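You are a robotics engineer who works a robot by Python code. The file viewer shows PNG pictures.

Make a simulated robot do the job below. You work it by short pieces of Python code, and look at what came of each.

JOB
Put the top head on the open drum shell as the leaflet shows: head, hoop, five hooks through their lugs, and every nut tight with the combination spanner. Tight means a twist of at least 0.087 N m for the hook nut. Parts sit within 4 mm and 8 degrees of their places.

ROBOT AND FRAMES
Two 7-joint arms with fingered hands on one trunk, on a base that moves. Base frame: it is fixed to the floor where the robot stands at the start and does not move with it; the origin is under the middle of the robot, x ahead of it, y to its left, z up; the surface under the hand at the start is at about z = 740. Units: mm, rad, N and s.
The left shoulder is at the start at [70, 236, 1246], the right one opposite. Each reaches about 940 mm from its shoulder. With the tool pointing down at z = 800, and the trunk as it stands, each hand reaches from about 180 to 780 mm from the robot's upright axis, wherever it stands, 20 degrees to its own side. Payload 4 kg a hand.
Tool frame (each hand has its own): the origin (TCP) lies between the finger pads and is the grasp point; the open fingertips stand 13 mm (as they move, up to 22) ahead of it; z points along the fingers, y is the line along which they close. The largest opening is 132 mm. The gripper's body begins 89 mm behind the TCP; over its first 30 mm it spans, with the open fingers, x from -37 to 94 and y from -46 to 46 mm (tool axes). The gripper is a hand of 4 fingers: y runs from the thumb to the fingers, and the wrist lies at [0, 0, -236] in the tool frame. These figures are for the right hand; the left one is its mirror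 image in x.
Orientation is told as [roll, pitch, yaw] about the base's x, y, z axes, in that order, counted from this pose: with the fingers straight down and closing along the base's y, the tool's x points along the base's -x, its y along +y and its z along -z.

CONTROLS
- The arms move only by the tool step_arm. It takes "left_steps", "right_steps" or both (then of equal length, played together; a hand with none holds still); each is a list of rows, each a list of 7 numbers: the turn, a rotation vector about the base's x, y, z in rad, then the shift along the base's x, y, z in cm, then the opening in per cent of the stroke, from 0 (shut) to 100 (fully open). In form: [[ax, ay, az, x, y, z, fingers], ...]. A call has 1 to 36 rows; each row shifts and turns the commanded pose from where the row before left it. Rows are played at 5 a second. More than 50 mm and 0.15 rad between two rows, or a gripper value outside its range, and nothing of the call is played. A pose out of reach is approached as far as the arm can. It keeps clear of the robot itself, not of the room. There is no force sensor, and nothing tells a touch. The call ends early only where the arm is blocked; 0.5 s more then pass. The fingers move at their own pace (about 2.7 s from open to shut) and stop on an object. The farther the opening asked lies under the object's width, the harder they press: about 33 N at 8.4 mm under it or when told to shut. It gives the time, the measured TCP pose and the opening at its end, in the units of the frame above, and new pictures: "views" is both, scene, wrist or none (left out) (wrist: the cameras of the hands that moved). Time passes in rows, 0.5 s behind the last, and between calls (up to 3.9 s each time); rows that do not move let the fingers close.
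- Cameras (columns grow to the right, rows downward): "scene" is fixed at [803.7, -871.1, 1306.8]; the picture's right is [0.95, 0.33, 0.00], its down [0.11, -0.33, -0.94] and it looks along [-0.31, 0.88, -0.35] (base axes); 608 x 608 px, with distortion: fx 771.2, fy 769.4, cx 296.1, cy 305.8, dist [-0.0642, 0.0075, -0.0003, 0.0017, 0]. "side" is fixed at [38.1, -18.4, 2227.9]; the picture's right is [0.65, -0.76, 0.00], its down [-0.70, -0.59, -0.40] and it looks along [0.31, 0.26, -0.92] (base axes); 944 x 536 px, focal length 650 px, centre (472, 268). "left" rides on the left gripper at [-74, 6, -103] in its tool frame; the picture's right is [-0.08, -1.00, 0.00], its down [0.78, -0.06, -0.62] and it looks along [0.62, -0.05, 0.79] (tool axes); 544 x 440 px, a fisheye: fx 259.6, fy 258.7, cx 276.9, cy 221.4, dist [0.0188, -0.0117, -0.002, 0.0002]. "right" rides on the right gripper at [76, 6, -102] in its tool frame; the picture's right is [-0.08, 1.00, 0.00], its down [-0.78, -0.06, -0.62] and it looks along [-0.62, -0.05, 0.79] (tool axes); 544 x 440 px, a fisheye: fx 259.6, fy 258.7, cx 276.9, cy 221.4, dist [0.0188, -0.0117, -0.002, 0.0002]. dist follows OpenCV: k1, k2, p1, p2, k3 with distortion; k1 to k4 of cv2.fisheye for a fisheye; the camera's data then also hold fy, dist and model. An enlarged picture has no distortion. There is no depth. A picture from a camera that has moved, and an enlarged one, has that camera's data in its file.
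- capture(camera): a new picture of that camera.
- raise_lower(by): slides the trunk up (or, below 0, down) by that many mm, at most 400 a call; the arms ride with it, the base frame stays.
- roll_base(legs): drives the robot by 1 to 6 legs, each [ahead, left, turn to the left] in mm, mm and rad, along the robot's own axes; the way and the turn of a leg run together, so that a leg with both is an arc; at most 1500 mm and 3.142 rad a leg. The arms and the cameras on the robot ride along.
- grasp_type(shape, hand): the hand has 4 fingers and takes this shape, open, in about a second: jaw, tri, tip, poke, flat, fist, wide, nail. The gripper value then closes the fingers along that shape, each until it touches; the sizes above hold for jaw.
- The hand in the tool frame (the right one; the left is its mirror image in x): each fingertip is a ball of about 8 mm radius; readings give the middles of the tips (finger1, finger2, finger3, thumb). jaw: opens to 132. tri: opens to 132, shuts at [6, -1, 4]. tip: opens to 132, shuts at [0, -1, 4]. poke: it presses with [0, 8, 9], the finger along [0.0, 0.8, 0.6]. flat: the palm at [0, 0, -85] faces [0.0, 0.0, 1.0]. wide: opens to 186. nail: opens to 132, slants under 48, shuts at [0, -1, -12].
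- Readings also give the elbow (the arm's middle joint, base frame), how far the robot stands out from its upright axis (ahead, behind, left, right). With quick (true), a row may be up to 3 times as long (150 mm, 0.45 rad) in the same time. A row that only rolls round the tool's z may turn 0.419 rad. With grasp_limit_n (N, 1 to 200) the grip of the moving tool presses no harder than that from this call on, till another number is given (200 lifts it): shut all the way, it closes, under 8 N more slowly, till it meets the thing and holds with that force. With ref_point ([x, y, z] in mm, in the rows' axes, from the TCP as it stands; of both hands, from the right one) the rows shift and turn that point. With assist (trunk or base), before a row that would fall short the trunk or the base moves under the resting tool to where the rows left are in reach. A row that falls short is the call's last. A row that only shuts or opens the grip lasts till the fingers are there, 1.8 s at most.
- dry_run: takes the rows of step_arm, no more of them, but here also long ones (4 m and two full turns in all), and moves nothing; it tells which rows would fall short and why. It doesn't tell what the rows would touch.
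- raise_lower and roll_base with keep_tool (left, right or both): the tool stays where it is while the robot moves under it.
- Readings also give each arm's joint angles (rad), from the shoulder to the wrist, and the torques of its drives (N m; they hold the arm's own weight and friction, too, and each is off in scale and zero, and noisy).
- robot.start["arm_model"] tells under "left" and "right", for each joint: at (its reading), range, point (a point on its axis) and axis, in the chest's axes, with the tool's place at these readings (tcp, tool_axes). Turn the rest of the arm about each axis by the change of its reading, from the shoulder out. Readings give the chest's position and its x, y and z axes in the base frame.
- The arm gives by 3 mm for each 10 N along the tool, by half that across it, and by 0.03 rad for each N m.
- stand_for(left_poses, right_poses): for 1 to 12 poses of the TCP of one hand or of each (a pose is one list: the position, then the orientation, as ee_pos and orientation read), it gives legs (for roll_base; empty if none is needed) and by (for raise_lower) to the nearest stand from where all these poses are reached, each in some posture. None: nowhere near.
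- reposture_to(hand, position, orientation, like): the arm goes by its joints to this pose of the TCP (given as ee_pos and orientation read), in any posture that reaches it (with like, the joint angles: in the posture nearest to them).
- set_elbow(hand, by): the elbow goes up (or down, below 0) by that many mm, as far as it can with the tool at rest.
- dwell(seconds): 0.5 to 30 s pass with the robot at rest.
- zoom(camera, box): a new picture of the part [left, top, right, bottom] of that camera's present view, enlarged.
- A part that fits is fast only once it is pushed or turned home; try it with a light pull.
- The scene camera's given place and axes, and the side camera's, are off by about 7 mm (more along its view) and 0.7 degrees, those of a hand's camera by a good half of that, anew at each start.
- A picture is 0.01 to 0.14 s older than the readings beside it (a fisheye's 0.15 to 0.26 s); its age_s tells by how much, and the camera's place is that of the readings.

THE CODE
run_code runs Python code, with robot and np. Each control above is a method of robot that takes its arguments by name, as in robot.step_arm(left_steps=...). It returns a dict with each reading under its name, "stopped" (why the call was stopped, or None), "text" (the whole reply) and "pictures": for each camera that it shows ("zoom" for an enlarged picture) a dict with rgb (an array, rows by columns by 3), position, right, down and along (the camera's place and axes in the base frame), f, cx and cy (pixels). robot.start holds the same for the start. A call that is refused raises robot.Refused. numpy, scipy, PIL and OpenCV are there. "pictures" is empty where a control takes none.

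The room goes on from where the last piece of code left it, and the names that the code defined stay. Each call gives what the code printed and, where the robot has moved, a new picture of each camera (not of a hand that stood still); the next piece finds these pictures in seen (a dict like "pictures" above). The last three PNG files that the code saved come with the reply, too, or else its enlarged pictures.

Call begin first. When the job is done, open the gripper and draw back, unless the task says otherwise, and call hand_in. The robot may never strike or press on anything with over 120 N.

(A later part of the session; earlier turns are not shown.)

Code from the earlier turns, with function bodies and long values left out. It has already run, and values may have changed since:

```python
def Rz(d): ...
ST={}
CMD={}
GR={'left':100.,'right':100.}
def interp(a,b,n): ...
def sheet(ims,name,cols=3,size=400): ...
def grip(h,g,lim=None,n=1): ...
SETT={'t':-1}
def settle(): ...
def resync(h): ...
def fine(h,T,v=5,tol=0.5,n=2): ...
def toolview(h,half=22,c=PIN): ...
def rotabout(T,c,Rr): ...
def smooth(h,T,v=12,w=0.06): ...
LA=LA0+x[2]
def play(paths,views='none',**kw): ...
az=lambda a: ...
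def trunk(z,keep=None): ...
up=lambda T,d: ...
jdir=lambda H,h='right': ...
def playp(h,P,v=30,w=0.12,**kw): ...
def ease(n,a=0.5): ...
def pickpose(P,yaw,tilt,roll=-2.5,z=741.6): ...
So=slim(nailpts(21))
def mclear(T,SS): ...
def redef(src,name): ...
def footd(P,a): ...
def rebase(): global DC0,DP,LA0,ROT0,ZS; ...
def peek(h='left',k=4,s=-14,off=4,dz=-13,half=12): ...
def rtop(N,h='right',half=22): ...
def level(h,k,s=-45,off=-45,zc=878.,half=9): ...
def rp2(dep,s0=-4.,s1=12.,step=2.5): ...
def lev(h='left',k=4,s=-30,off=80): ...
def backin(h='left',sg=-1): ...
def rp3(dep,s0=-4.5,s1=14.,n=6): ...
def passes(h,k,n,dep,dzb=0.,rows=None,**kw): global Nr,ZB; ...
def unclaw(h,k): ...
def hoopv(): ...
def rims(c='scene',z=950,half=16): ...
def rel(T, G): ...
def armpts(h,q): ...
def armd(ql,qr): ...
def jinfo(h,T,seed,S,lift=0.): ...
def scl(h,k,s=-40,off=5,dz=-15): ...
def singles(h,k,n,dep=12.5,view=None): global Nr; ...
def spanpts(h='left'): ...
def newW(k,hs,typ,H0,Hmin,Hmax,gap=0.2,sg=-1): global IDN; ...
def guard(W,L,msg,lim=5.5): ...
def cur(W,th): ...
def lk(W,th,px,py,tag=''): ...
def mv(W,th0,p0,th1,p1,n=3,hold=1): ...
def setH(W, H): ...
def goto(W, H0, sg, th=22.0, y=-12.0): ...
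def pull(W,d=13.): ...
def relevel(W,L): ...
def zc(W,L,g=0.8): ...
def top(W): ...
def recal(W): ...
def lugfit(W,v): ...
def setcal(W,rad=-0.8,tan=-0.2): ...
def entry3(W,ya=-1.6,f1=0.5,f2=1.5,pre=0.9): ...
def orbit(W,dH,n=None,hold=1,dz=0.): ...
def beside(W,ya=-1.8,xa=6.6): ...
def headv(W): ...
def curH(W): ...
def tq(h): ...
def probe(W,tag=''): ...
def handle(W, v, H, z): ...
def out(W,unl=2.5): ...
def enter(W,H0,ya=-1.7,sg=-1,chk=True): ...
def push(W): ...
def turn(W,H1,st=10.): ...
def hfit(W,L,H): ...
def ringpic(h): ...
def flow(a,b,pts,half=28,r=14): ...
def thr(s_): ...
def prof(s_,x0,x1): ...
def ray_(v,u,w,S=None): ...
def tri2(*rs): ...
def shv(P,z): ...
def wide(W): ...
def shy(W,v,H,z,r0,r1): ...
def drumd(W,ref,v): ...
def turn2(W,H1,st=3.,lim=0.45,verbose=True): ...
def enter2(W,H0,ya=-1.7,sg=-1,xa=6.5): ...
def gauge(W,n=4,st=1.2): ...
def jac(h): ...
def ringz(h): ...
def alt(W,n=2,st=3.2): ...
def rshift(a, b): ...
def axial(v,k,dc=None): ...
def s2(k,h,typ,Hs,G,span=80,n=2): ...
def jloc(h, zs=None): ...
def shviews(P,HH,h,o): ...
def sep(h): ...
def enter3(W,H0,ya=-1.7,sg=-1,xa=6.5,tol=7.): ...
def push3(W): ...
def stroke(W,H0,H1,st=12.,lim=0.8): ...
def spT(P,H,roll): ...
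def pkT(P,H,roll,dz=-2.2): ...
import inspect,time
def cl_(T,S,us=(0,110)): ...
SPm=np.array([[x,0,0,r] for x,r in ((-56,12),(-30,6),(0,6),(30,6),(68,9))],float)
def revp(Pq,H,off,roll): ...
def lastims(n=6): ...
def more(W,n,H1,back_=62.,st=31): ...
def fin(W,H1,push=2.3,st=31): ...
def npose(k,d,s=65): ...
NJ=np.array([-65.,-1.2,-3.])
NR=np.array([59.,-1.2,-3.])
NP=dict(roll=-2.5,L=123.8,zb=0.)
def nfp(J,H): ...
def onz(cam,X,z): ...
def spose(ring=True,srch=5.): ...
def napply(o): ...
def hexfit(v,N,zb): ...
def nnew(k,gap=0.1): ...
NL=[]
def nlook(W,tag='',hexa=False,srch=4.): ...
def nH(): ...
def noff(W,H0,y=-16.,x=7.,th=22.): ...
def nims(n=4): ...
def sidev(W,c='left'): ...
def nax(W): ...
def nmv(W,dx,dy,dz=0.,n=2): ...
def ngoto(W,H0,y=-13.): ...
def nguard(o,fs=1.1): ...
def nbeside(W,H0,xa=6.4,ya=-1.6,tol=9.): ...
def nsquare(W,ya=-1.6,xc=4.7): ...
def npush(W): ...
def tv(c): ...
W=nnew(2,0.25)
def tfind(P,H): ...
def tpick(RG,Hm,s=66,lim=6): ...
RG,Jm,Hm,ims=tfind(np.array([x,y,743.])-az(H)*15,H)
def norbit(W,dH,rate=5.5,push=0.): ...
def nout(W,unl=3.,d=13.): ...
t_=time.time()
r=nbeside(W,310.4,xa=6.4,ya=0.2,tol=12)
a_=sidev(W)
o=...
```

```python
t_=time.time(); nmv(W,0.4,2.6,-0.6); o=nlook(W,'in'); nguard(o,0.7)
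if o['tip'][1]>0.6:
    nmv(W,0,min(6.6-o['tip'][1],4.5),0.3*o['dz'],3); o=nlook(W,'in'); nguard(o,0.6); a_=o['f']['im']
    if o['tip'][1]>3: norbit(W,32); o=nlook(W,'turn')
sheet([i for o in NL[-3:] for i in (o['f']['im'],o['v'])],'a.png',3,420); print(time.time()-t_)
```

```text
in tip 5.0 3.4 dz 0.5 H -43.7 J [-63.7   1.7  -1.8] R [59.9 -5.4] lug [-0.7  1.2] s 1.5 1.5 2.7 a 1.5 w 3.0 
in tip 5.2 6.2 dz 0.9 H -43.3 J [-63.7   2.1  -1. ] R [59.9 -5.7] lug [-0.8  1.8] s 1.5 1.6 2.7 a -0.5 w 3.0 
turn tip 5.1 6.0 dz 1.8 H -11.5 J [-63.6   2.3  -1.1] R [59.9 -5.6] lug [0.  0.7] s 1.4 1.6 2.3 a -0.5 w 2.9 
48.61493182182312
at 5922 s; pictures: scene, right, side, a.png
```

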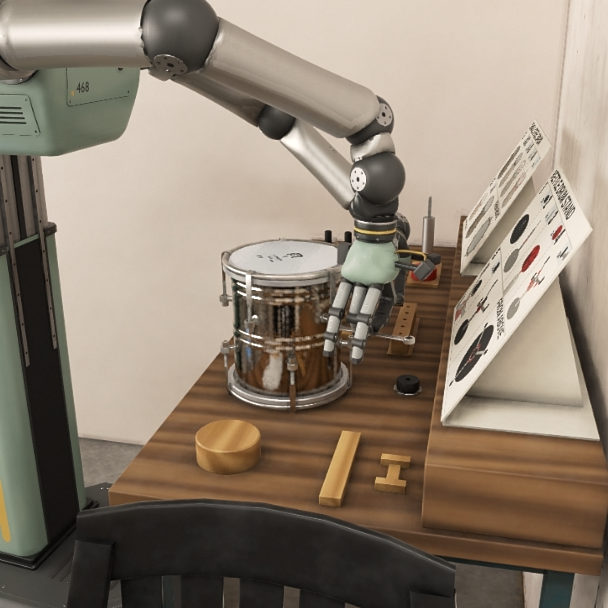

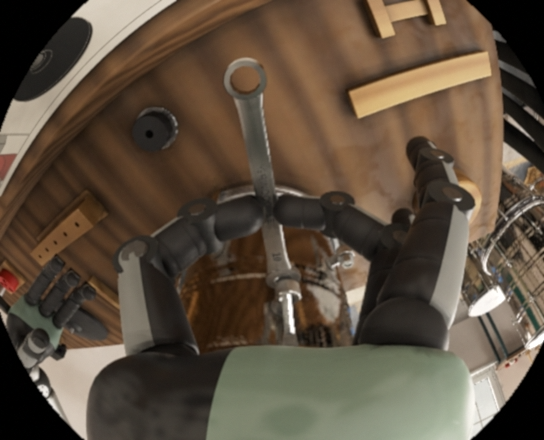

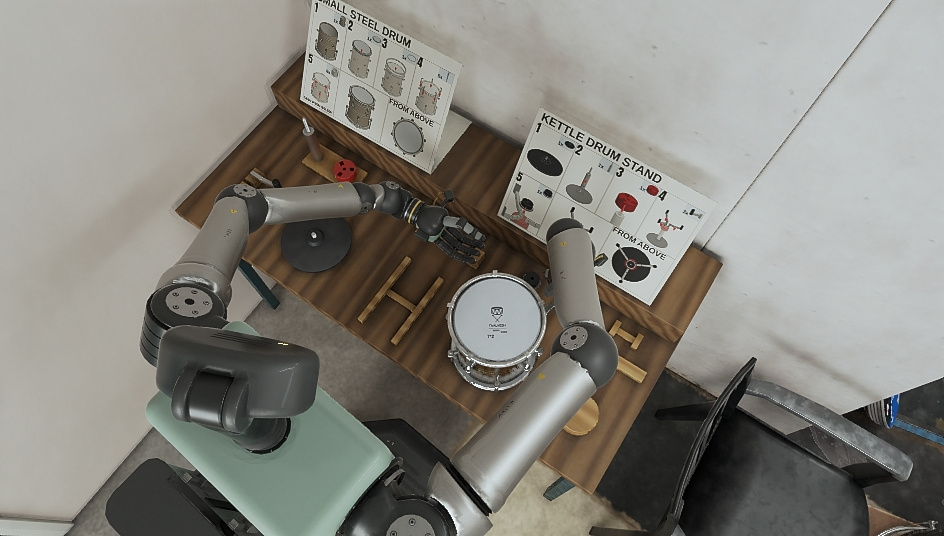

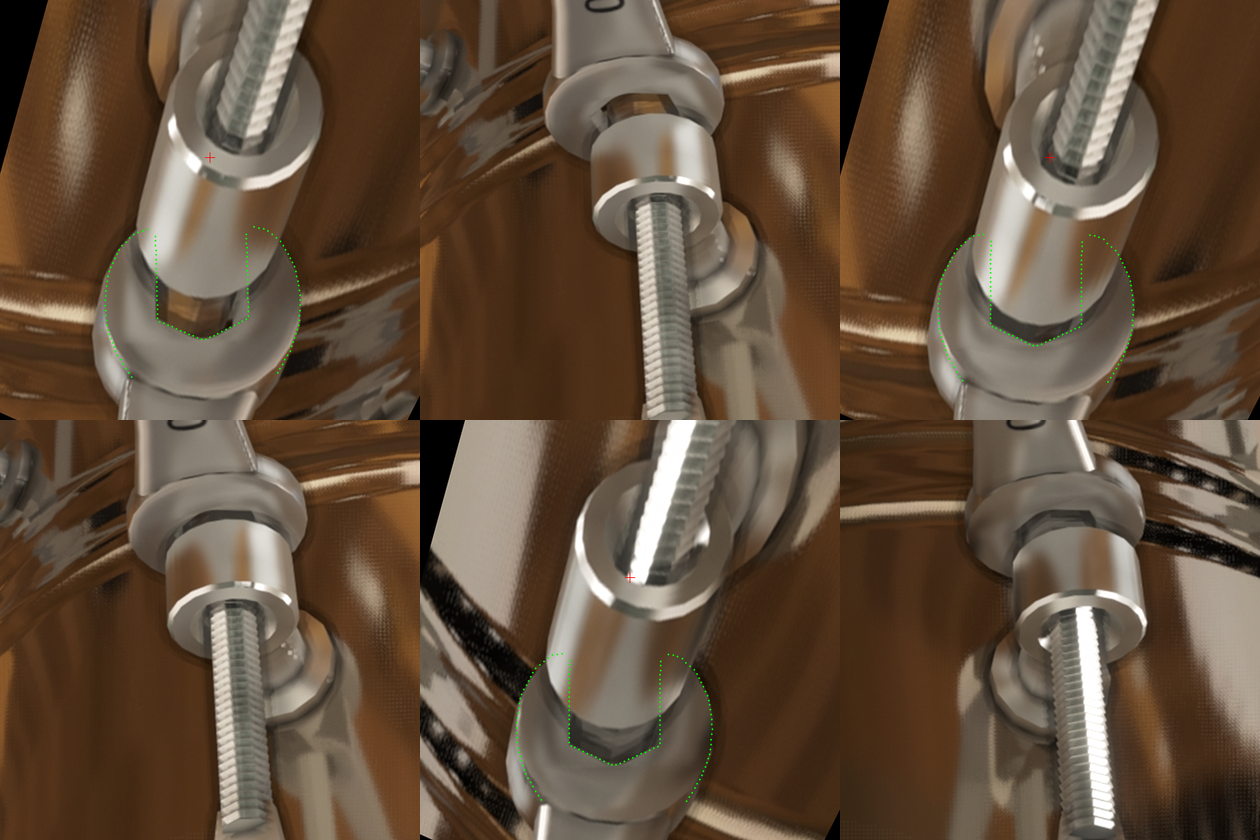

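```python
def nturnout(W,H1,push=0.,rate=6.5):
    o=W['L']; T=CMD['right']; ey=jdir(o['H'],'right'); dH=(H1-o['H']+180)%360-180; Nc=T[0]+T[1]@(o['R'].T@(o['N']-o['t'])); dz=0.45*float(np.clip(o['dz'],-2,2)); Pp=[]
    T0=(T[0]+ey*push+[0,0,dz],T[1])
    if push>0.3: Pp+=[(T[0]+(T0[0]-T[0])*s,T[1]) for s in (0.5,1.)]
    Pp+=[rotabout(T0,Nc,Rz(dH*s)) for s in ease(max(2,int(np.ceil(dH/rate))+1),0.25)]; T1=rotabout(T0,Nc,Rz(dH-3)); j=jdir(H1-3,'right')
    Pp+=[Pp[-1],T1,T1]+[(T1[0]-j*d,T1[1]) for d in (2,6,11,15)]; play({'right':Pp}); W['turned']+=dH-2; W['He']=H1; W['H0']=H1
def nsq2(W,ya=0.9,xc=3.9,push=2.2):
    o=W['L']; tx,ty=o['tip']; ex,ey=nax(W); T=CMD['right']; tw=T[0]+T[1]@(o['R'].T@(o['tw']-o['t'])); d=ex*(xc-tx)+ey*0.7*(ya-ty)+[0,0,0.5*o['dz']]; dH=(W['H0']-o['H']+180)%360-180
    T1=(T[0]+d,T[1]); Pp=[(T[0]+d*s,T[1]) for s in (0.6,1)]+[rotabout(T1,tw+d,Rz(dH*s)) for s in ease(5,0.4)]; E=Pp[-1]; Pp+=[(E[0]+(ex*0.5+ey*push)*s,E[1]) for s in (0.,0.5,1)]
    play({'right':Pp}); SETT['t']=ST['time_s']; o=nlook(W,'in'); nguard(o,0.7); return o
def nstroke(W,H0,H1,tol=12):
    t_=time.time(); r=nbeside(W,H0,xa=6.4,ya=0.2,tol=tol); t1=time.time()
    if r!='ok': return r
    o=nsq2(W)
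    if o['tip'][1]<1.3:
        t0=o['tip'][1]; nmv(W,0,1.4,0.3*o['dz']); SETT['t']=ST['time_s']; o=nlook(W,'in2'); nguard(o,0.7)
        if o['tip'][1]<1.3: return 'wedged'
    nturnout(W,H1,min(6.4-o['tip'][1],4.8)); print('== stroke',W['k'],'turned %.0f'%W['turned'],'%.0f+%.0f s'%(t1-t_,time.time()-t1)); return 'ok'
def nmore(W,n,H1):
    for i in range(n):
        r=nstroke(W,W['He']-62.5,H1)
        if r!='ok': break
    print(r,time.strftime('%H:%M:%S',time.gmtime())); nims(); return r
W['turned']=32.; napply(o); nturnout(W,379.); r=nmore(W,1,379.)
```

```text
off tip 8.0 -13.9 dz 2.8 H -65.5 J [-63.5   1.9   0.1] R [59.9 -6.3] lug [-0.4  2.4] s 1.8 1.3 3.4 a -3.0 w 2.6 ph 33 (1.17,0.30) lat 0.8 near -0.5
beside tip 6.3 -4.4 dz -0.1 H -65.3 J [-63.4   2.2   0.9] R [59.9 -6.3] lug [-0.5  0.3] s 1.5 1.5 9.0 a -3.5 w 2.6 
beside tip 6.5 -0.9 dz -0.3 H -65.5 J [-63.4   1.8   2.4] R [59.9 -6.3] lug [0.4 0.8] s 1.5 1.5 9.0 a -3.0 w 2.8 
beside tip 6.0 0.3 dz 0.5 H -65.7 J [-63.4   1.3   2.6] R [59.9 -6.3] lug [0.5 0.6] s 1.5 1.5 9.0 a -3.5 w 2.6 
in tip -0.2 4.6 dz 0.6 H -44.1 J [-67.2  -0.7   2.2] R [56.4 -3.3] lug [-0.7  1.8] s 0.5 1.7 0.9 a -7.5 w 0.0 
Traceback (most recent call last):
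  File "code764", line 21, in nmore
    r=nstroke(W,W['He']-62.5,H1)
  File "code764", line 14, in nstroke
    o=nsq2(W)
  File "code764", line 10, in nsq2
    play({'right':Pp}); SETT['t']=ST['time_s']; o=nlook(W,'in'); nguard(o,0.7); return o
                                                                 ~~~~~~^^^^^^^
  File "code751", line 9, in nguard
    if o['f']['s']<fs or o['sl']<0.8 or o['sr']<1.5 or abs(o['dz'])>4.5 or not 1.5<ST['right_grip_width']<5.5 or np.abs(o['Jt']-NJ).max()>5: sheet([o['f']['im'],o['il'],o['imr'],o['v']],'c.png',2,500); raise RuntimeError('guard')
                                                                                                                                                                                                          ^^^^^^^^^^^^^^^^^^^^^^^^^^^
RuntimeError: guard
at 5937 s; pictures: scene, right, side, c.png
```

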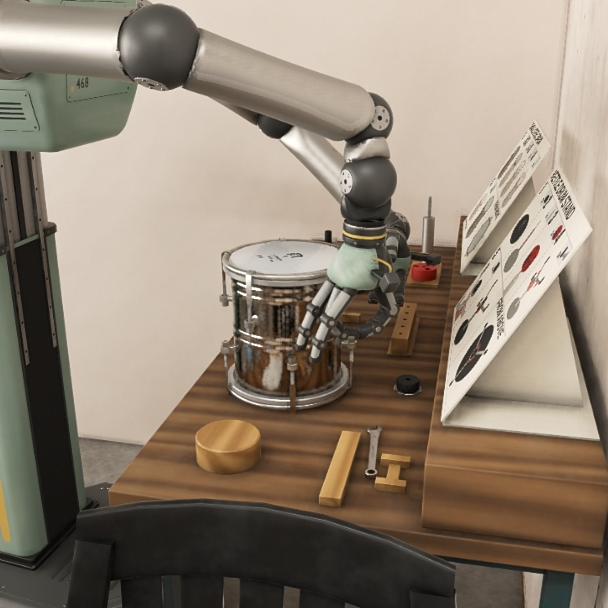

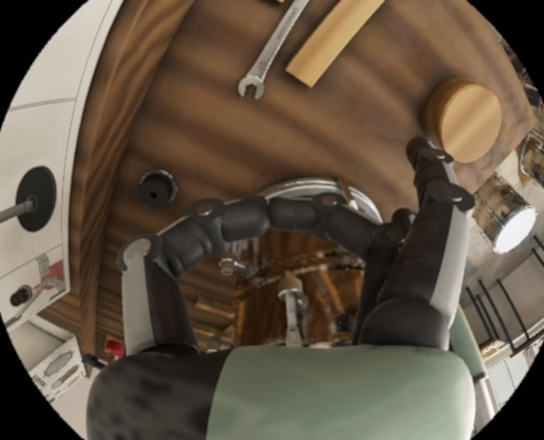

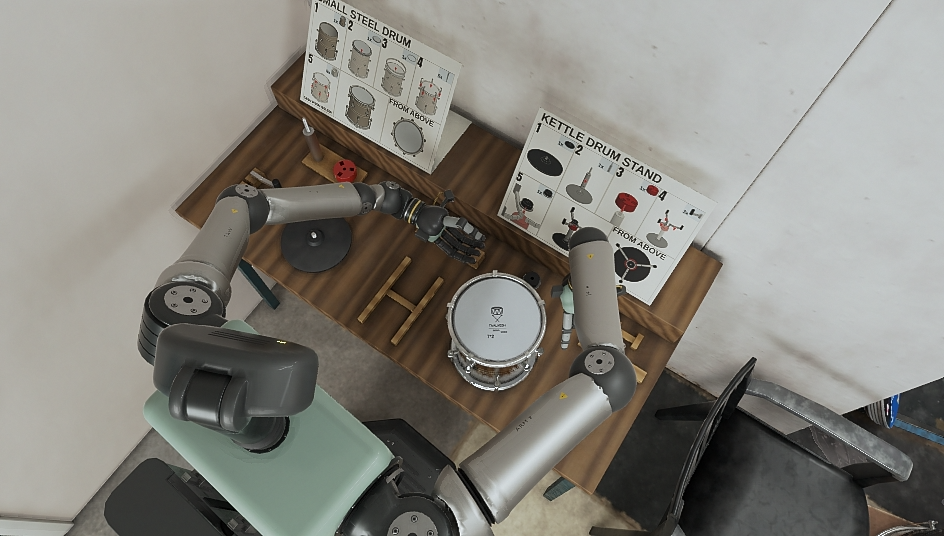

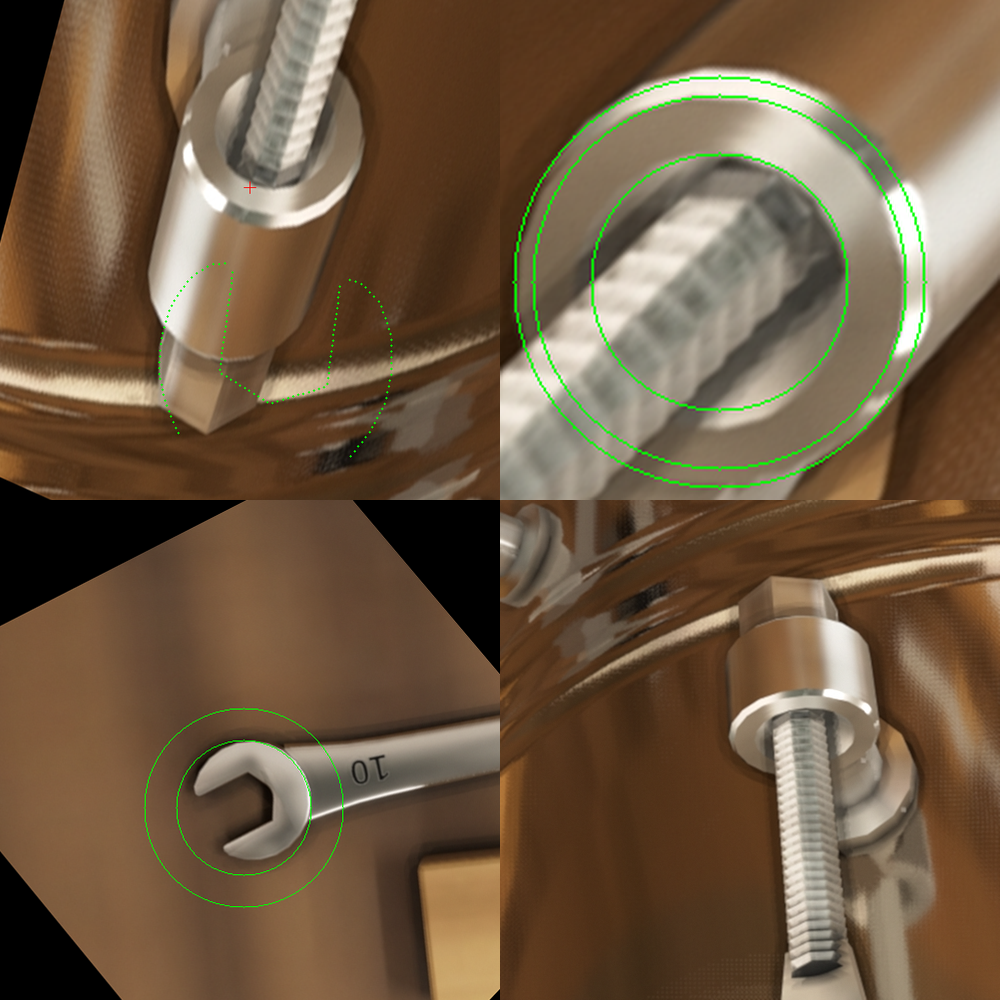

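```python
t_=time.time(); GR['right']=14.; W2=W; Tq=pickpose([585,95],110,0,z=850.); print(mclear(Tq,[So])); playp('right',[Tq],v=20,w=0.1); resync('right')
c=tv([600,30.]); print(time.time()-t_); print(So[:26].round(0).tolist())
```

```text
(43.2, 'low1', 44)
9.41242527961731
[[0.0, -22.0, -12.0, 9.0], [0.0, -26.0, -14.0, 10.0], [0.0, -30.0, -17.0, 10.0], [0.0, -34.0, -20.0, 11.0], [0.0, -38.0, -22.0, 11.0], [0.0, -38.0, -22.0, 11.0], [0.0, -42.0, -28.0, 11.0], [0.0, -46.0, -35.0, 12.0], [0.0, -50.0, -42.0, 12.0], [0.0, -54.0, -48.0, 12.0], [0.0, -54.0, -48.0, 12.0], [0.0, -48.0, -59.0, 12.0], [0.0, -42.0, -70.0, 12.0], [0.0, -36.0, -81.0, 12.0], [0.0, -30.0, -92.0, 12.0], [0.0, 18.0, -11.0, 8.0], [0.0, 22.0, -12.0, 8.0], [0.0, 28.0, -14.0, 9.0], [0.0, 32.0, -16.0, 10.0], [0.0, 38.0, -17.0, 10.0], [0.0, 38.0, -17.0, 10.0], [0.0, 41.0, -24.0, 10.0], [0.0, 45.0, -31.0, 10.0], [0.0, 49.0, -38.0, 11.0], [0.0, 52.0, -45.0, 11.0], [0.0, 52.0, -45.0, 11.0]]
at 5939 s; pictures: scene, right, side, a.png
```

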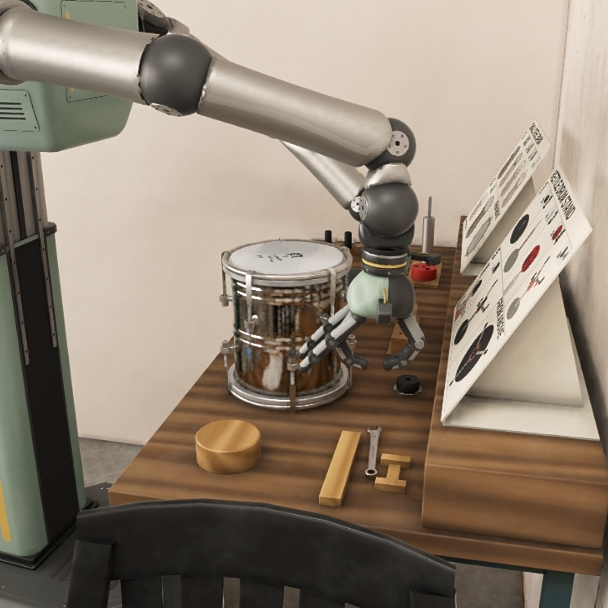

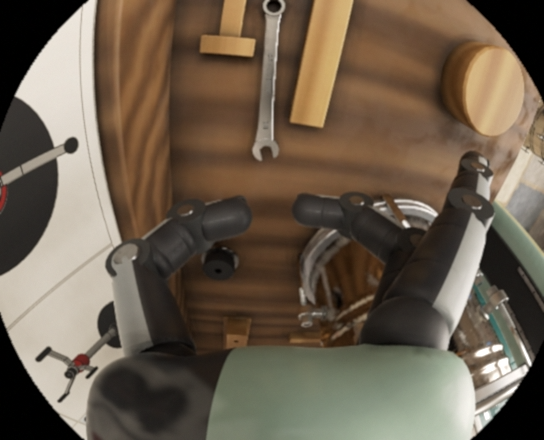

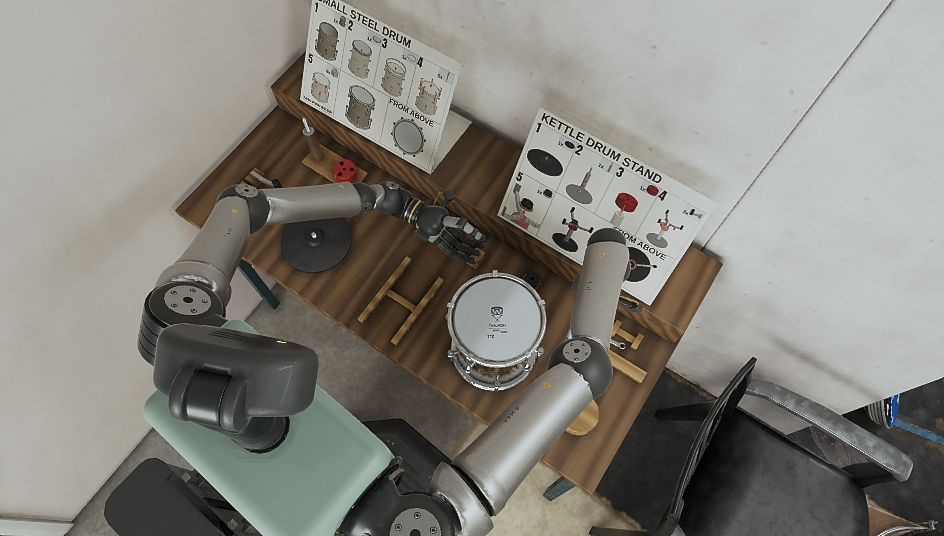

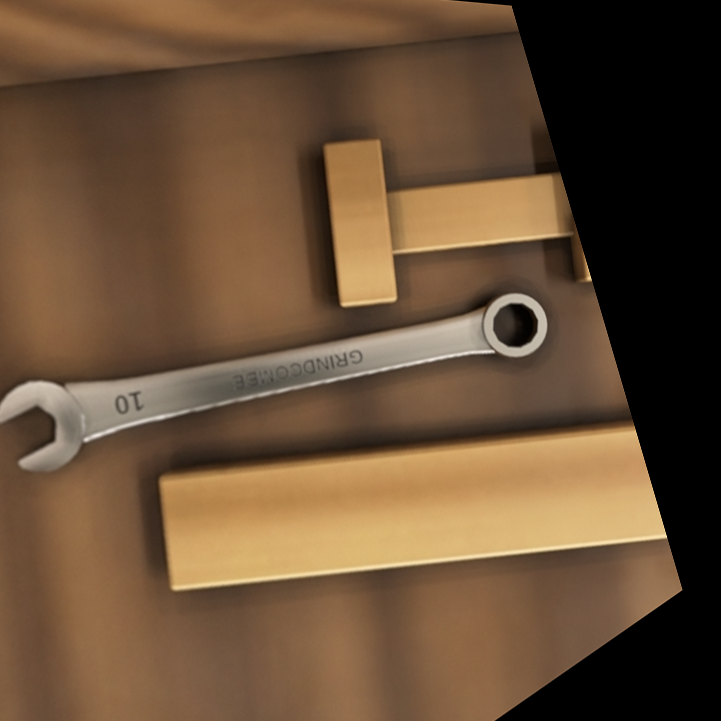

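```python
t_=time.time(); Rg=np.array([608.8,-8.8,742.]); H=281.4; S0=17; B=pickpose(Rg-az(H)*(125.5-S0),H+180,0); print(B[0],cl_(B,So,(0,40,90))); res=[]
for x in (575,585,595,605):
    for y in (140,150,160,170):
        for Hn in (282,290,298,306,314):
            p=np.array([x,y,743.]); c1=cl_(pickpose(p,Hn+180,0),So,(0,60))[0]
            if c1<2: continue
            q=p+az(Hn)*49; res.append((min(c1,cl_(pickpose(q,Hn+180,0),So,(0,40))[0],cl_((p+az(Hn)*39,Rz(Hn)),SPm,(0,))[0]),x,y,Hn))
res.sort(reverse=True); print(res[:4],time.time()-t_); c,x,y,Hn=res[0]; assert c>1 and cl_(B,So,(0,40,90))[0]>-3
playp('right',[up(B,100),up(B,8)],v=26); fine('right',B,v=4,n=1); a_=toolview('right',22,(0,0,0)); grip('right',0,6,n=3); settle(); w=ST['right_grip_width']; print(w); assert w>3
E=pickpose([x,y],Hn+180,0); M=(np.r_[B[0][:2]+(E[0]-B[0])[:2]*0.75,B[0][2]+3],B[1]); playp('right',[up(B,3),M,up(E,3),up(E,0.5)],v=9,w=0.06); print(ST['right_grip_width']); GR['right']=16.; grip('right',16)
q=np.array([x,y,743.])+az(Hn)*49; smooth('right',up(pickpose(q,Hn+180,0),40),v=14); resync('right'); tv(q); print(q, Hn, time.time()-t_)
```

```text
[586.051  97.297 738.655] (0.5, 'board', 19)
[(4.5, 575, 160, 306), (3.5, 575, 170, 306), (-0.8, 575, 150, 298), (-1.4, 585, 150, 298)] 1.001065731048584
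9.1
9.0
[603.801 120.358 743.   ] 306 45.62094759941101
at 5954 s; pictures: scene, right, side, a.png
```

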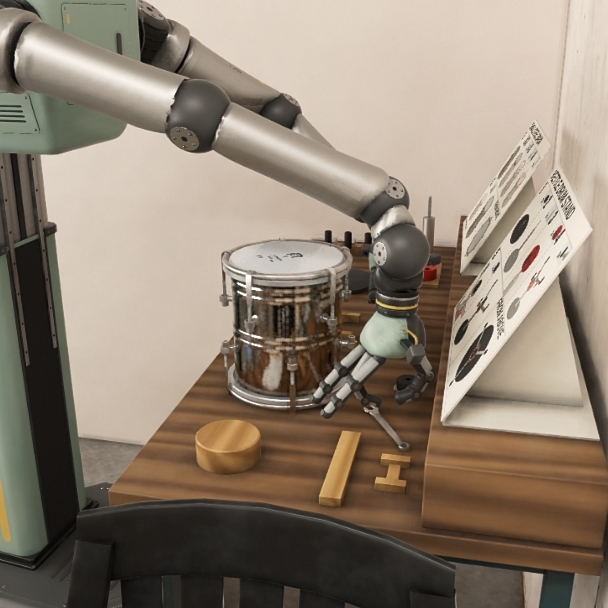

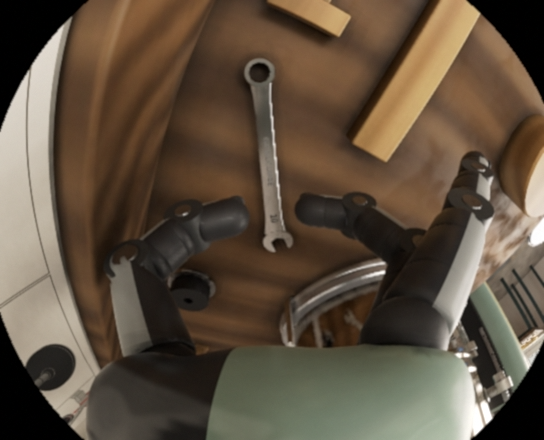

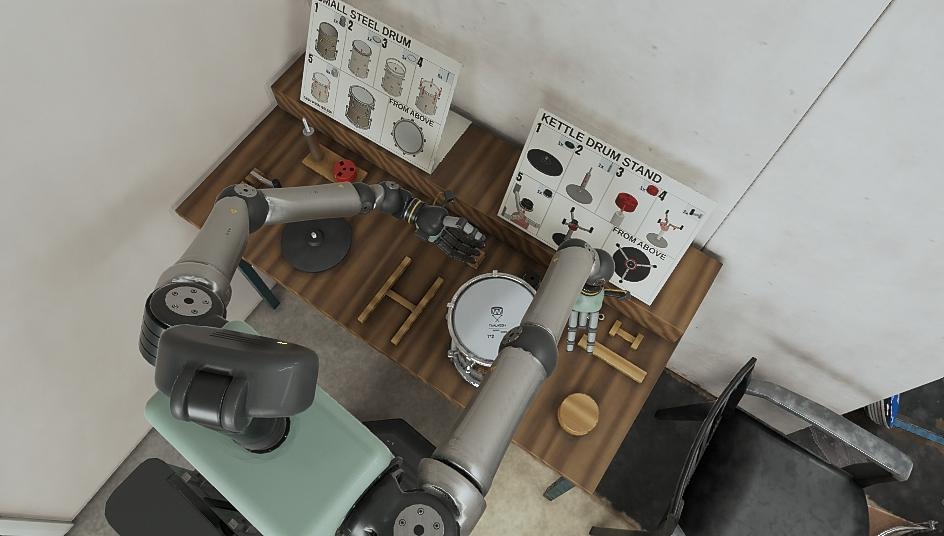

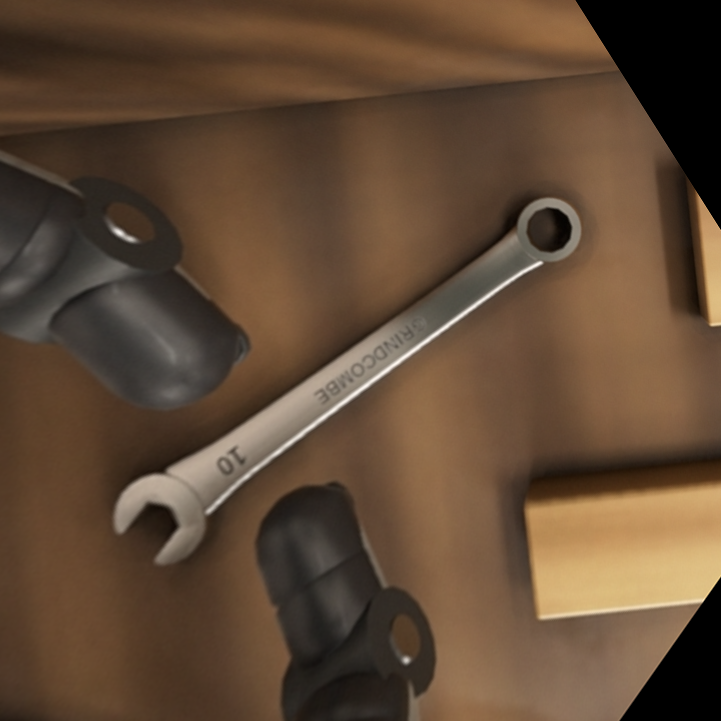

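```python
t_=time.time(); RG=np.array([636.0,73.6,744.]); Hm=306.2; o=tpick(RG,Hm,s=65); NP['roll']=-2.0; W=W2
def weak(o): return ST['right_grip_width']<2.75 or abs(o['f']['ang']-0.7)>3.3
def toff(W,H0):
    W['H0']=H0; T=noff(W,H0,y=-24); C=CMD['right']; e=az(LA[W['k']])*10; Pp=[(C[0]+e+[0,0,15],C[1]),(np.r_[(C[0]+e)[:2],T[0][2]],C[1]),T]
    print('way',min(mclear(Q,[So]) for a,b in zip(Pp[:-1],Pp[1:]) for Q in interp(a,b,4))); playp('right',Pp,v=28,w=0.11)
def repinch(x,y,H,s=65):
    t_=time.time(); C=CMD['right']; a=NR-NJ; dy=np.degrees(np.arctan2(-a[1],a[0])); B=pickpose([x,y],H+180-dy,0,z=742.6); a=B[1]@(NR-NJ); Hm=np.degrees(np.arctan2(a[1],a[0])); RG=B[0]+B[1]@NR
    Pp=[(C[0]+az(nH())*12,C[1]),(np.r_[B[0][:2],C[0][2]],B[1]),up(B,14)]; c=min(mclear(Q,[So]) for a,b in zip(Pp[:-1],Pp[1:]) for Q in interp(a,b,5)); print('way',c,'H',round(Hm%360,1)); assert c[0]>2
    playp('right',Pp,v=28,w=0.11); play({'right':[up(B,7),up(B,2.5),B]}); grip('right',13)
    B2=pickpose(RG-az(Hm)*(124-s),Hm+180,0,z=741.2); play({'right':[up(B2,1.2),up(B2,1.2),B2]}); grip('right',0,6,n=3); play({'right':[up(B2,d) for d in (0,3,8,15)]}); w=ST['right_grip_width']; print('w',w,'%.0f s'%(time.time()-t_)); assert 2.5<w<5.5
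    NJ[:]=[-s,-0.3,-3.2]; NR[:]=[124-s,-2.3,-2.8]; NP['roll']=-2.0
redef(inspect.getsource(nbeside).replace("    if x['s']>0.75","    if weak(o): napply(o); W['H0']+=d if x['s']>0.9 and abs(d)<tol else 0; return 'weak'\n    if x['s']>0.75").replace("tx,ty=o['tip']\n","tx,ty=o['tip']\n        if o['Jt'][2]-NJ[2]>1.6 or ST['right_grip_width']<2.7: nmv(W,1,-12,0,3); return 'weak'\n"),'nbeside')
toff(W,318.); r=nstroke(W,318.,379.); print(r); nims(); print(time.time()-t_,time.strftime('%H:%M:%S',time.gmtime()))
```

```text
clear (6.1, 'board', 56)
STOPPED None [('right hand out of reach, approached as far as the arm can', 'row 1 (row 1: joint 3 at its end (1 is at the shoulder); short by 5.0 mm and 0.0 rad)')]
right pos [600.8 119.2 780.2] ori [  2.807   0.    126.223] w 21.3 err [ 0.719 -1.225 34.545] [-0.182  0.248  0.023] q [ 1.337 -0.094 -2.555  0.349 -0.908  0.744 -1.374]
Traceback (most recent call last):
  File "code767", line 1, in <module>
    t_=time.time(); RG=np.array([636.0,73.6,744.]); Hm=306.2; o=tpick(RG,Hm,s=65); NP['roll']=-2.0; W=W2
                                                                ~~~~~^^^^^^^^^^^^
  File "code756", line 7, in tpick
    B=pickpose(RG-az(Hm)*(124-s),Hm+180,0); c=cl_(B,So,(0,30)); print('clear',c); assert c[0]>0; smooth('right',up(B,7),v=14); fine('right',B,v=4,n=1); grip('right',0,lim,n=3); settle(); go('right',d=[0,0,14],v=6); settle(); w=ST['right_grip_width']; print('w',w); assert 2<w<5
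                                                                                                 ~~~~~~^^^^^^^^^^^^^^^^^^^^^^
  File "code57", line 5, in smooth
    return play({h:[(a[0]+(T[0]-a[0])*x,Rot.from_rotvec(rv*x).as_matrix()@a[1]) for x in s]})
  File "code180", line 14, in play
    raise RuntimeError('stopped')
RuntimeError: stopped
at 5955 s; pictures: scene, side
```

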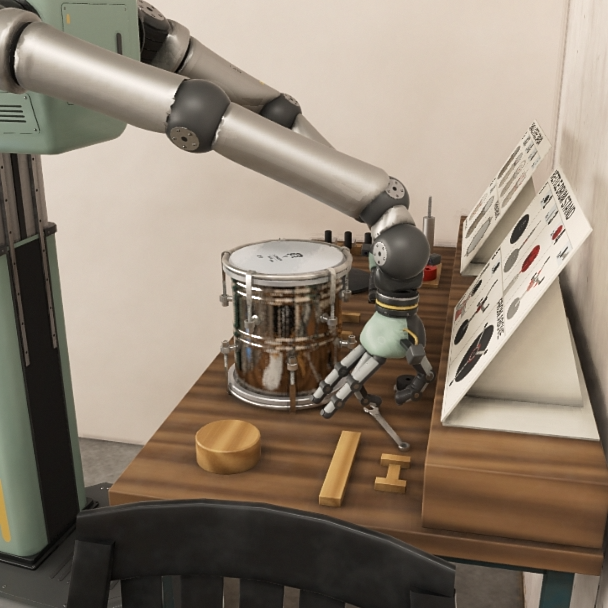

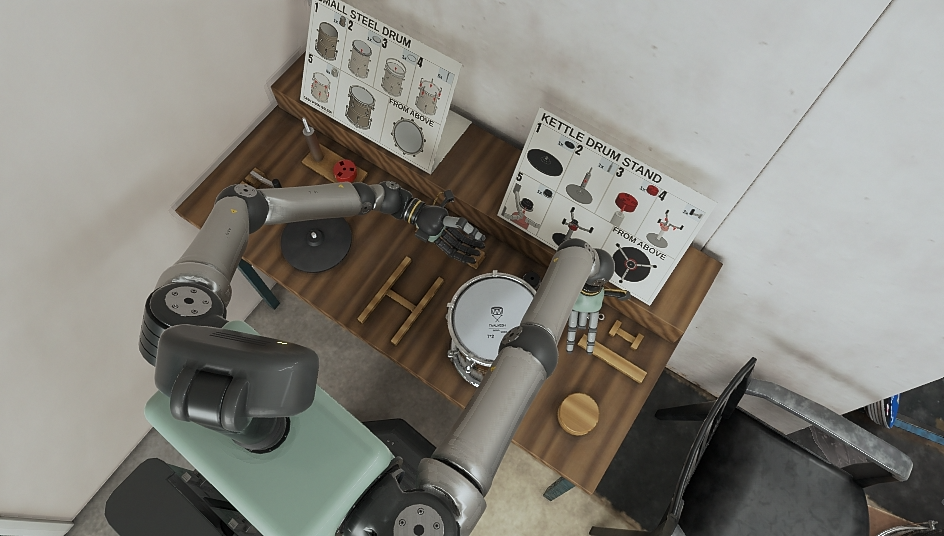

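```python
t_=time.time()
def weak(o): return ST['right_grip_width']<2.75 or abs(o['f']['ang']-0.7)>3.3
def toff(W,H0):
    W['H0']=H0; T=noff(W,H0,y=-24); C=CMD['right']; e=az(LA[W['k']])*6; Pp=[(C[0]+e+[0,0,15],C[1]),(np.r_[(C[0]+e)[:2],T[0][2]],C[1]),T]
    print('way',min(mclear(Q,[So]) for a,b in zip(Pp[:-1],Pp[1:]) for Q in interp(a,b,4))); playp('right',Pp,v=28,w=0.11)
def repinch(x,y,H,s=65):
    t_=time.time(); C=CMD['right']; a=NR-NJ; dy=np.degrees(np.arctan2(-a[1],a[0])); B=pickpose([x,y],H+180-dy,0,z=742.6); a=B[1]@(NR-NJ); Hm=np.degrees(np.arctan2(a[1],a[0])); RG=B[0]+B[1]@NR
    Pp=[(C[0]+az(nH())*12,C[1]),(np.r_[B[0][:2],C[0][2]],B[1]),up(B,14)]; c=min(mclear(Q,[So]) for a,b in zip(Pp[:-1],Pp[1:]) for Q in interp(a,b,5)); print('way',c,'H',round(Hm%360,1)); assert c[0]>2
    playp('right',Pp,v=28,w=0.11); play({'right':[up(B,7),up(B,2.5),B]}); grip('right',13)
    B2=pickpose(RG-az(Hm)*(124-s),Hm+180,0,z=741.2); play({'right':[up(B2,1.2),up(B2,1.2),B2]}); grip('right',0,6,n=3); play({'right':[up(B2,d) for d in (0,3,8,15)]}); w=ST['right_grip_width']; print('w',w,'%.0f s'%(time.time()-t_)); assert 2.5<w<5.5
    NJ[:]=[-s,-0.3,-3.2]; NR[:]=[124-s,-2.3,-2.8]; NP['roll']=-2.0
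redef(inspect.getsource(nbeside).replace("    if x['s']>0.75","    if weak(o): napply(o); W['H0']+=d if x['s']>0.9 and abs(d)<tol else 0; return 'weak'\n    if x['s']>0.75").replace("tx,ty=o['tip']\n","tx,ty=o['tip']\n        if o['Jt'][2]-NJ[2]>1.6 or ST['right_grip_width']<2.7: nmv(W,1,-12,0,3); return 'weak'\n"),'nbeside')
trunk(1225,'both'); print(ST['right_joint angles']); o=tpick(RG,Hm,s=65); NP['roll']=-2.0; W=W2
toff(W,318.); r=nstroke(W,318.,379.); print(r); nims(); print(time.time()-t_)
```

```text
trunk None [-75.9, 279.5, 1226.9]
[1.541, 0.052, -2.306, 0.675, -1.082, 0.534, -1.433]
clear (6.1, 'board', 56)
w 4.2
[-65.034   0.837  -3.501] [58.716 -2.698 -2.548] {'lat': 0.64, 'dep': -2.32, 'ang': 2.5, 's': 1.96}
way (5.2, 'shelf', 9)
off tip 5.7 -14.2 dz -0.1 H -64.5 J [-64.6   0.6  -2.4] R [59.1 -2.9] lug [-0.5  1. ] s 2.0 1.6 2.7 a 3.0 w 4.0 ph 30 (1.09,0.25) lat 0.6 near -0.1
beside tip 7.9 -4.4 dz -0.4 H -64.4 J [-64.6   0.6  -3. ] R [59.1 -2.9] lug [-0.2 -0.3] s 1.8 1.6 9.0 a 1.5 w 4.0 
beside tip 5.3 0.4 dz -0.2 H -65.0 J [-64.6  -0.6  -2.5] R [59.1 -2.9] lug [0.2 0.5] s 1.6 1.6 9.0 a 5.0 w 3.6 
in tip 5.4 2.7 dz 0.8 H -43.6 J [-64.5  -0.5  -2.4] R [59.3 -3.2] lug [0.4 0.2] s 1.7 2.0 2.7 a 1.5 w 3.0 
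== stroke 2 turned 121 27+37 s
ok
110.28989815711975
at 5980 s; pictures: scene, right, side, a.png
```

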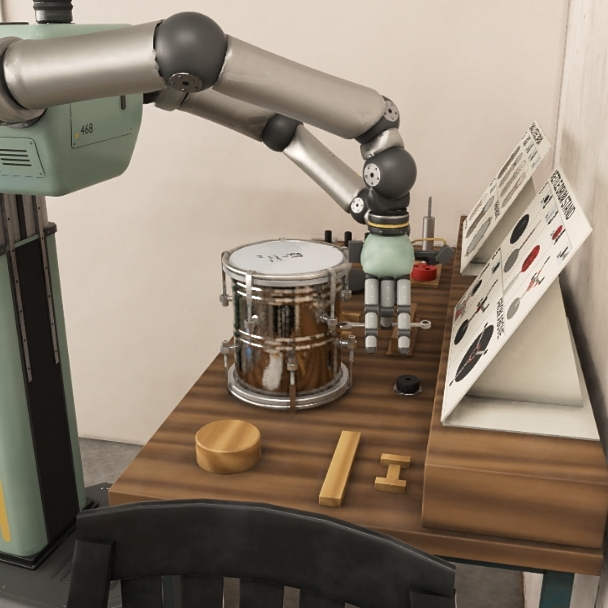

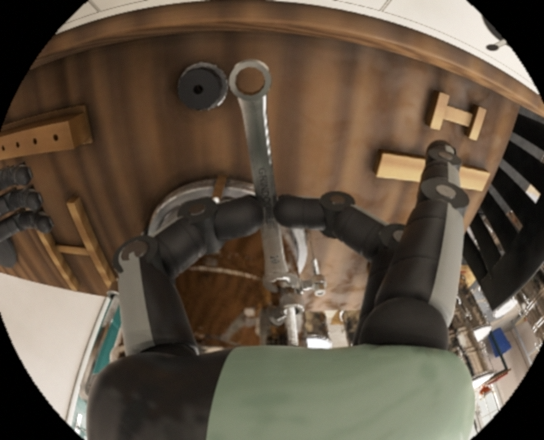

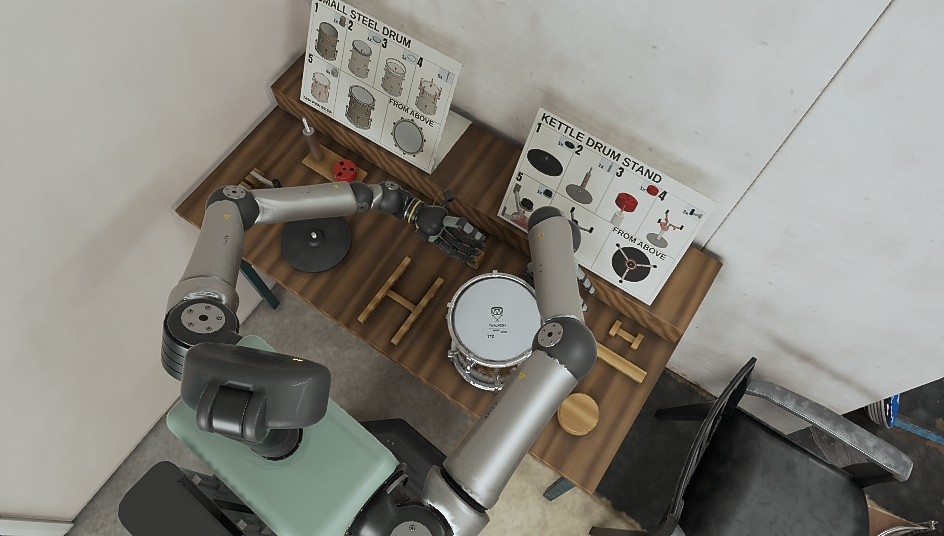

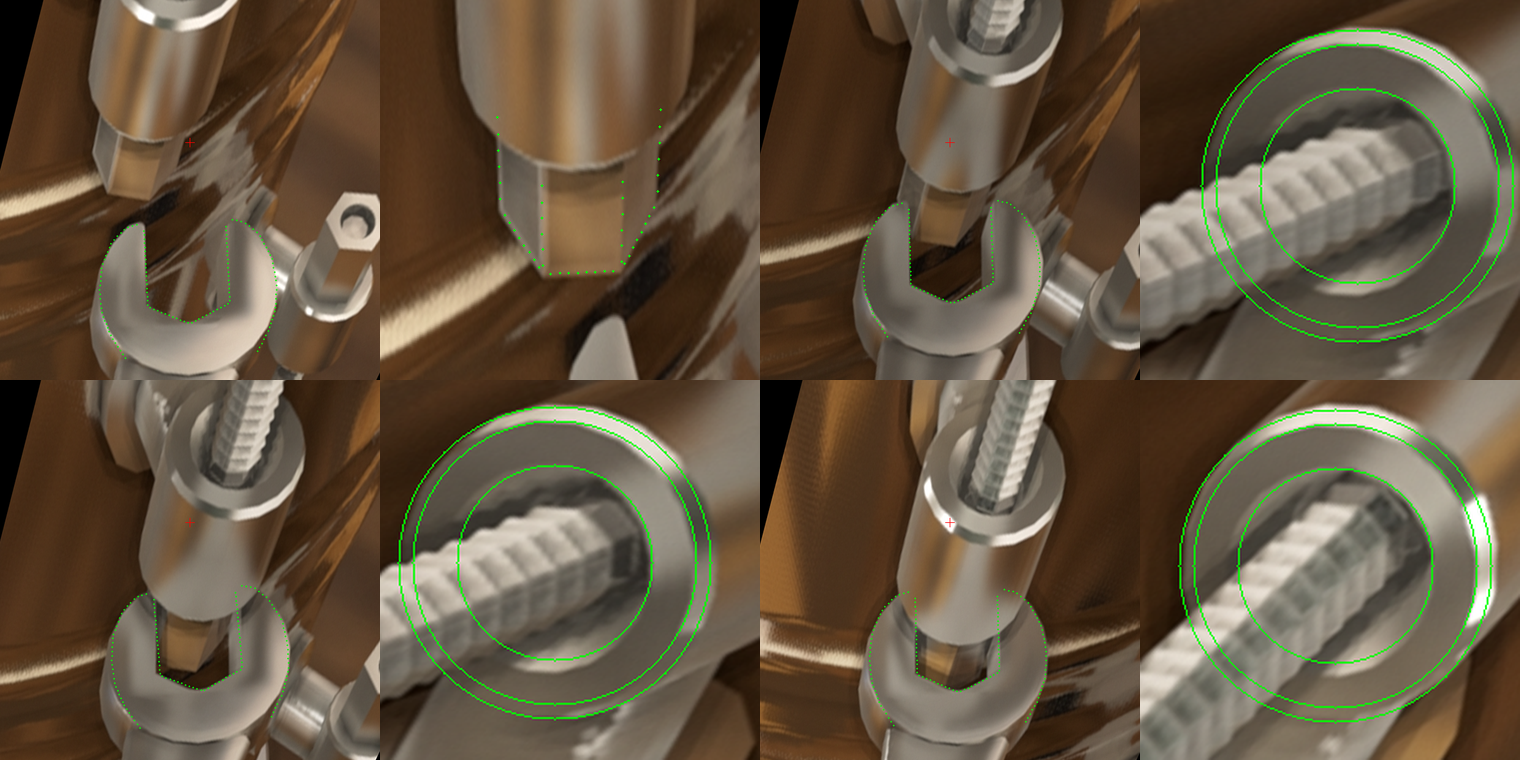

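```python
def auto(W,n,H1,spot,H0=None):
    done=0
    for i in range(n+2):
        r=nstroke(W,H0 if H0 is not None else W['He']-62.5,H1); H0=None
        if r=='weak': H0=W['H0']; repinch(*spot); toff(W,H0); continue
        if r!='ok': break
        done+=1
        if done>=n: break
    print(r,done,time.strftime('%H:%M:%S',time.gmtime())); nims(); return r
r=auto(W,1,379.,(573,125,315)); print(ST['right_grip_width'])
for x,y,H in ((320,60,285),(330,55,275),(325,60,265),(320,70,255),(310,70,245),(300,85,235),(335,50,285)): print(x,y,H,cl_(pickpose([x,y],H+180,0),So,(0,40,90,130)),cl_((np.array([x,y,743.])-az(H)*9,Rz(H)),SPm,(0,)))
```

```text
off tip 8.3 -14.4 dz -0.3 H -65.5 J [-64.4  -0.1  -2.7] R [59.3 -3.7] lug [0.2 0.2] s 2.0 1.5 2.9 a 0.0 w 3.1 ph 32 (1.12,0.23) lat 0.1 near -0.1
beside tip 6.8 -4.4 dz 0.4 H -65.6 J [-64.4  -0.3  -2.5] R [59.3 -3.7] lug [-0.2  0.7] s 1.8 1.6 9.0 a 2.5 w 3.1 
beside tip 6.2 -1.0 dz -0.1 H -65.5 J [-64.4  -0.2  -2.6] R [59.3 -3.7] lug [-0.1  1. ] s 1.9 1.6 9.0 a 4.0 w 3.1 
beside tip 6.0 0.1 dz -0.5 H -65.7 J [-64.4  -0.6  -2.8] R [59.3 -3.7] lug [0.1 1. ] s 1.7 1.6 9.0 a 2.5 w 3.4 
in tip 5.3 1.9 dz -0.2 H -43.3 J [-63.6  -0.1  -2.4] R [60.1 -3.2] lug [-0.3  2.1] s 1.4 1.6 2.6 a 0.0 w 2.0 
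== stroke 2 turned 181 37+34 s
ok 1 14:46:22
2.1
320 60 285 (23.4, 'lug1', 60) (21.2, 'lowrod0', 0)
330 55 275 (21.4, 'lug1', 60) (14.5, 'lowrod0', 0)
325 60 265 (17.9, 'hoop', 84) (8.1, 'foot', 0)
320 70 255 (10.1, 'hoop', 84) (-2.0, 'foot', 0)
310 70 245 (15.0, 'hoop', 84) (0.6, 'foot', 0)
300 85 235 (9.0, 'hoop', 84) (-6.5, 'foot', 0)
335 50 285 (21.1, 'lug1', 60) (6.7, 'puck', 4)
at 5996 s; pictures: scene, right, side, a.png
```

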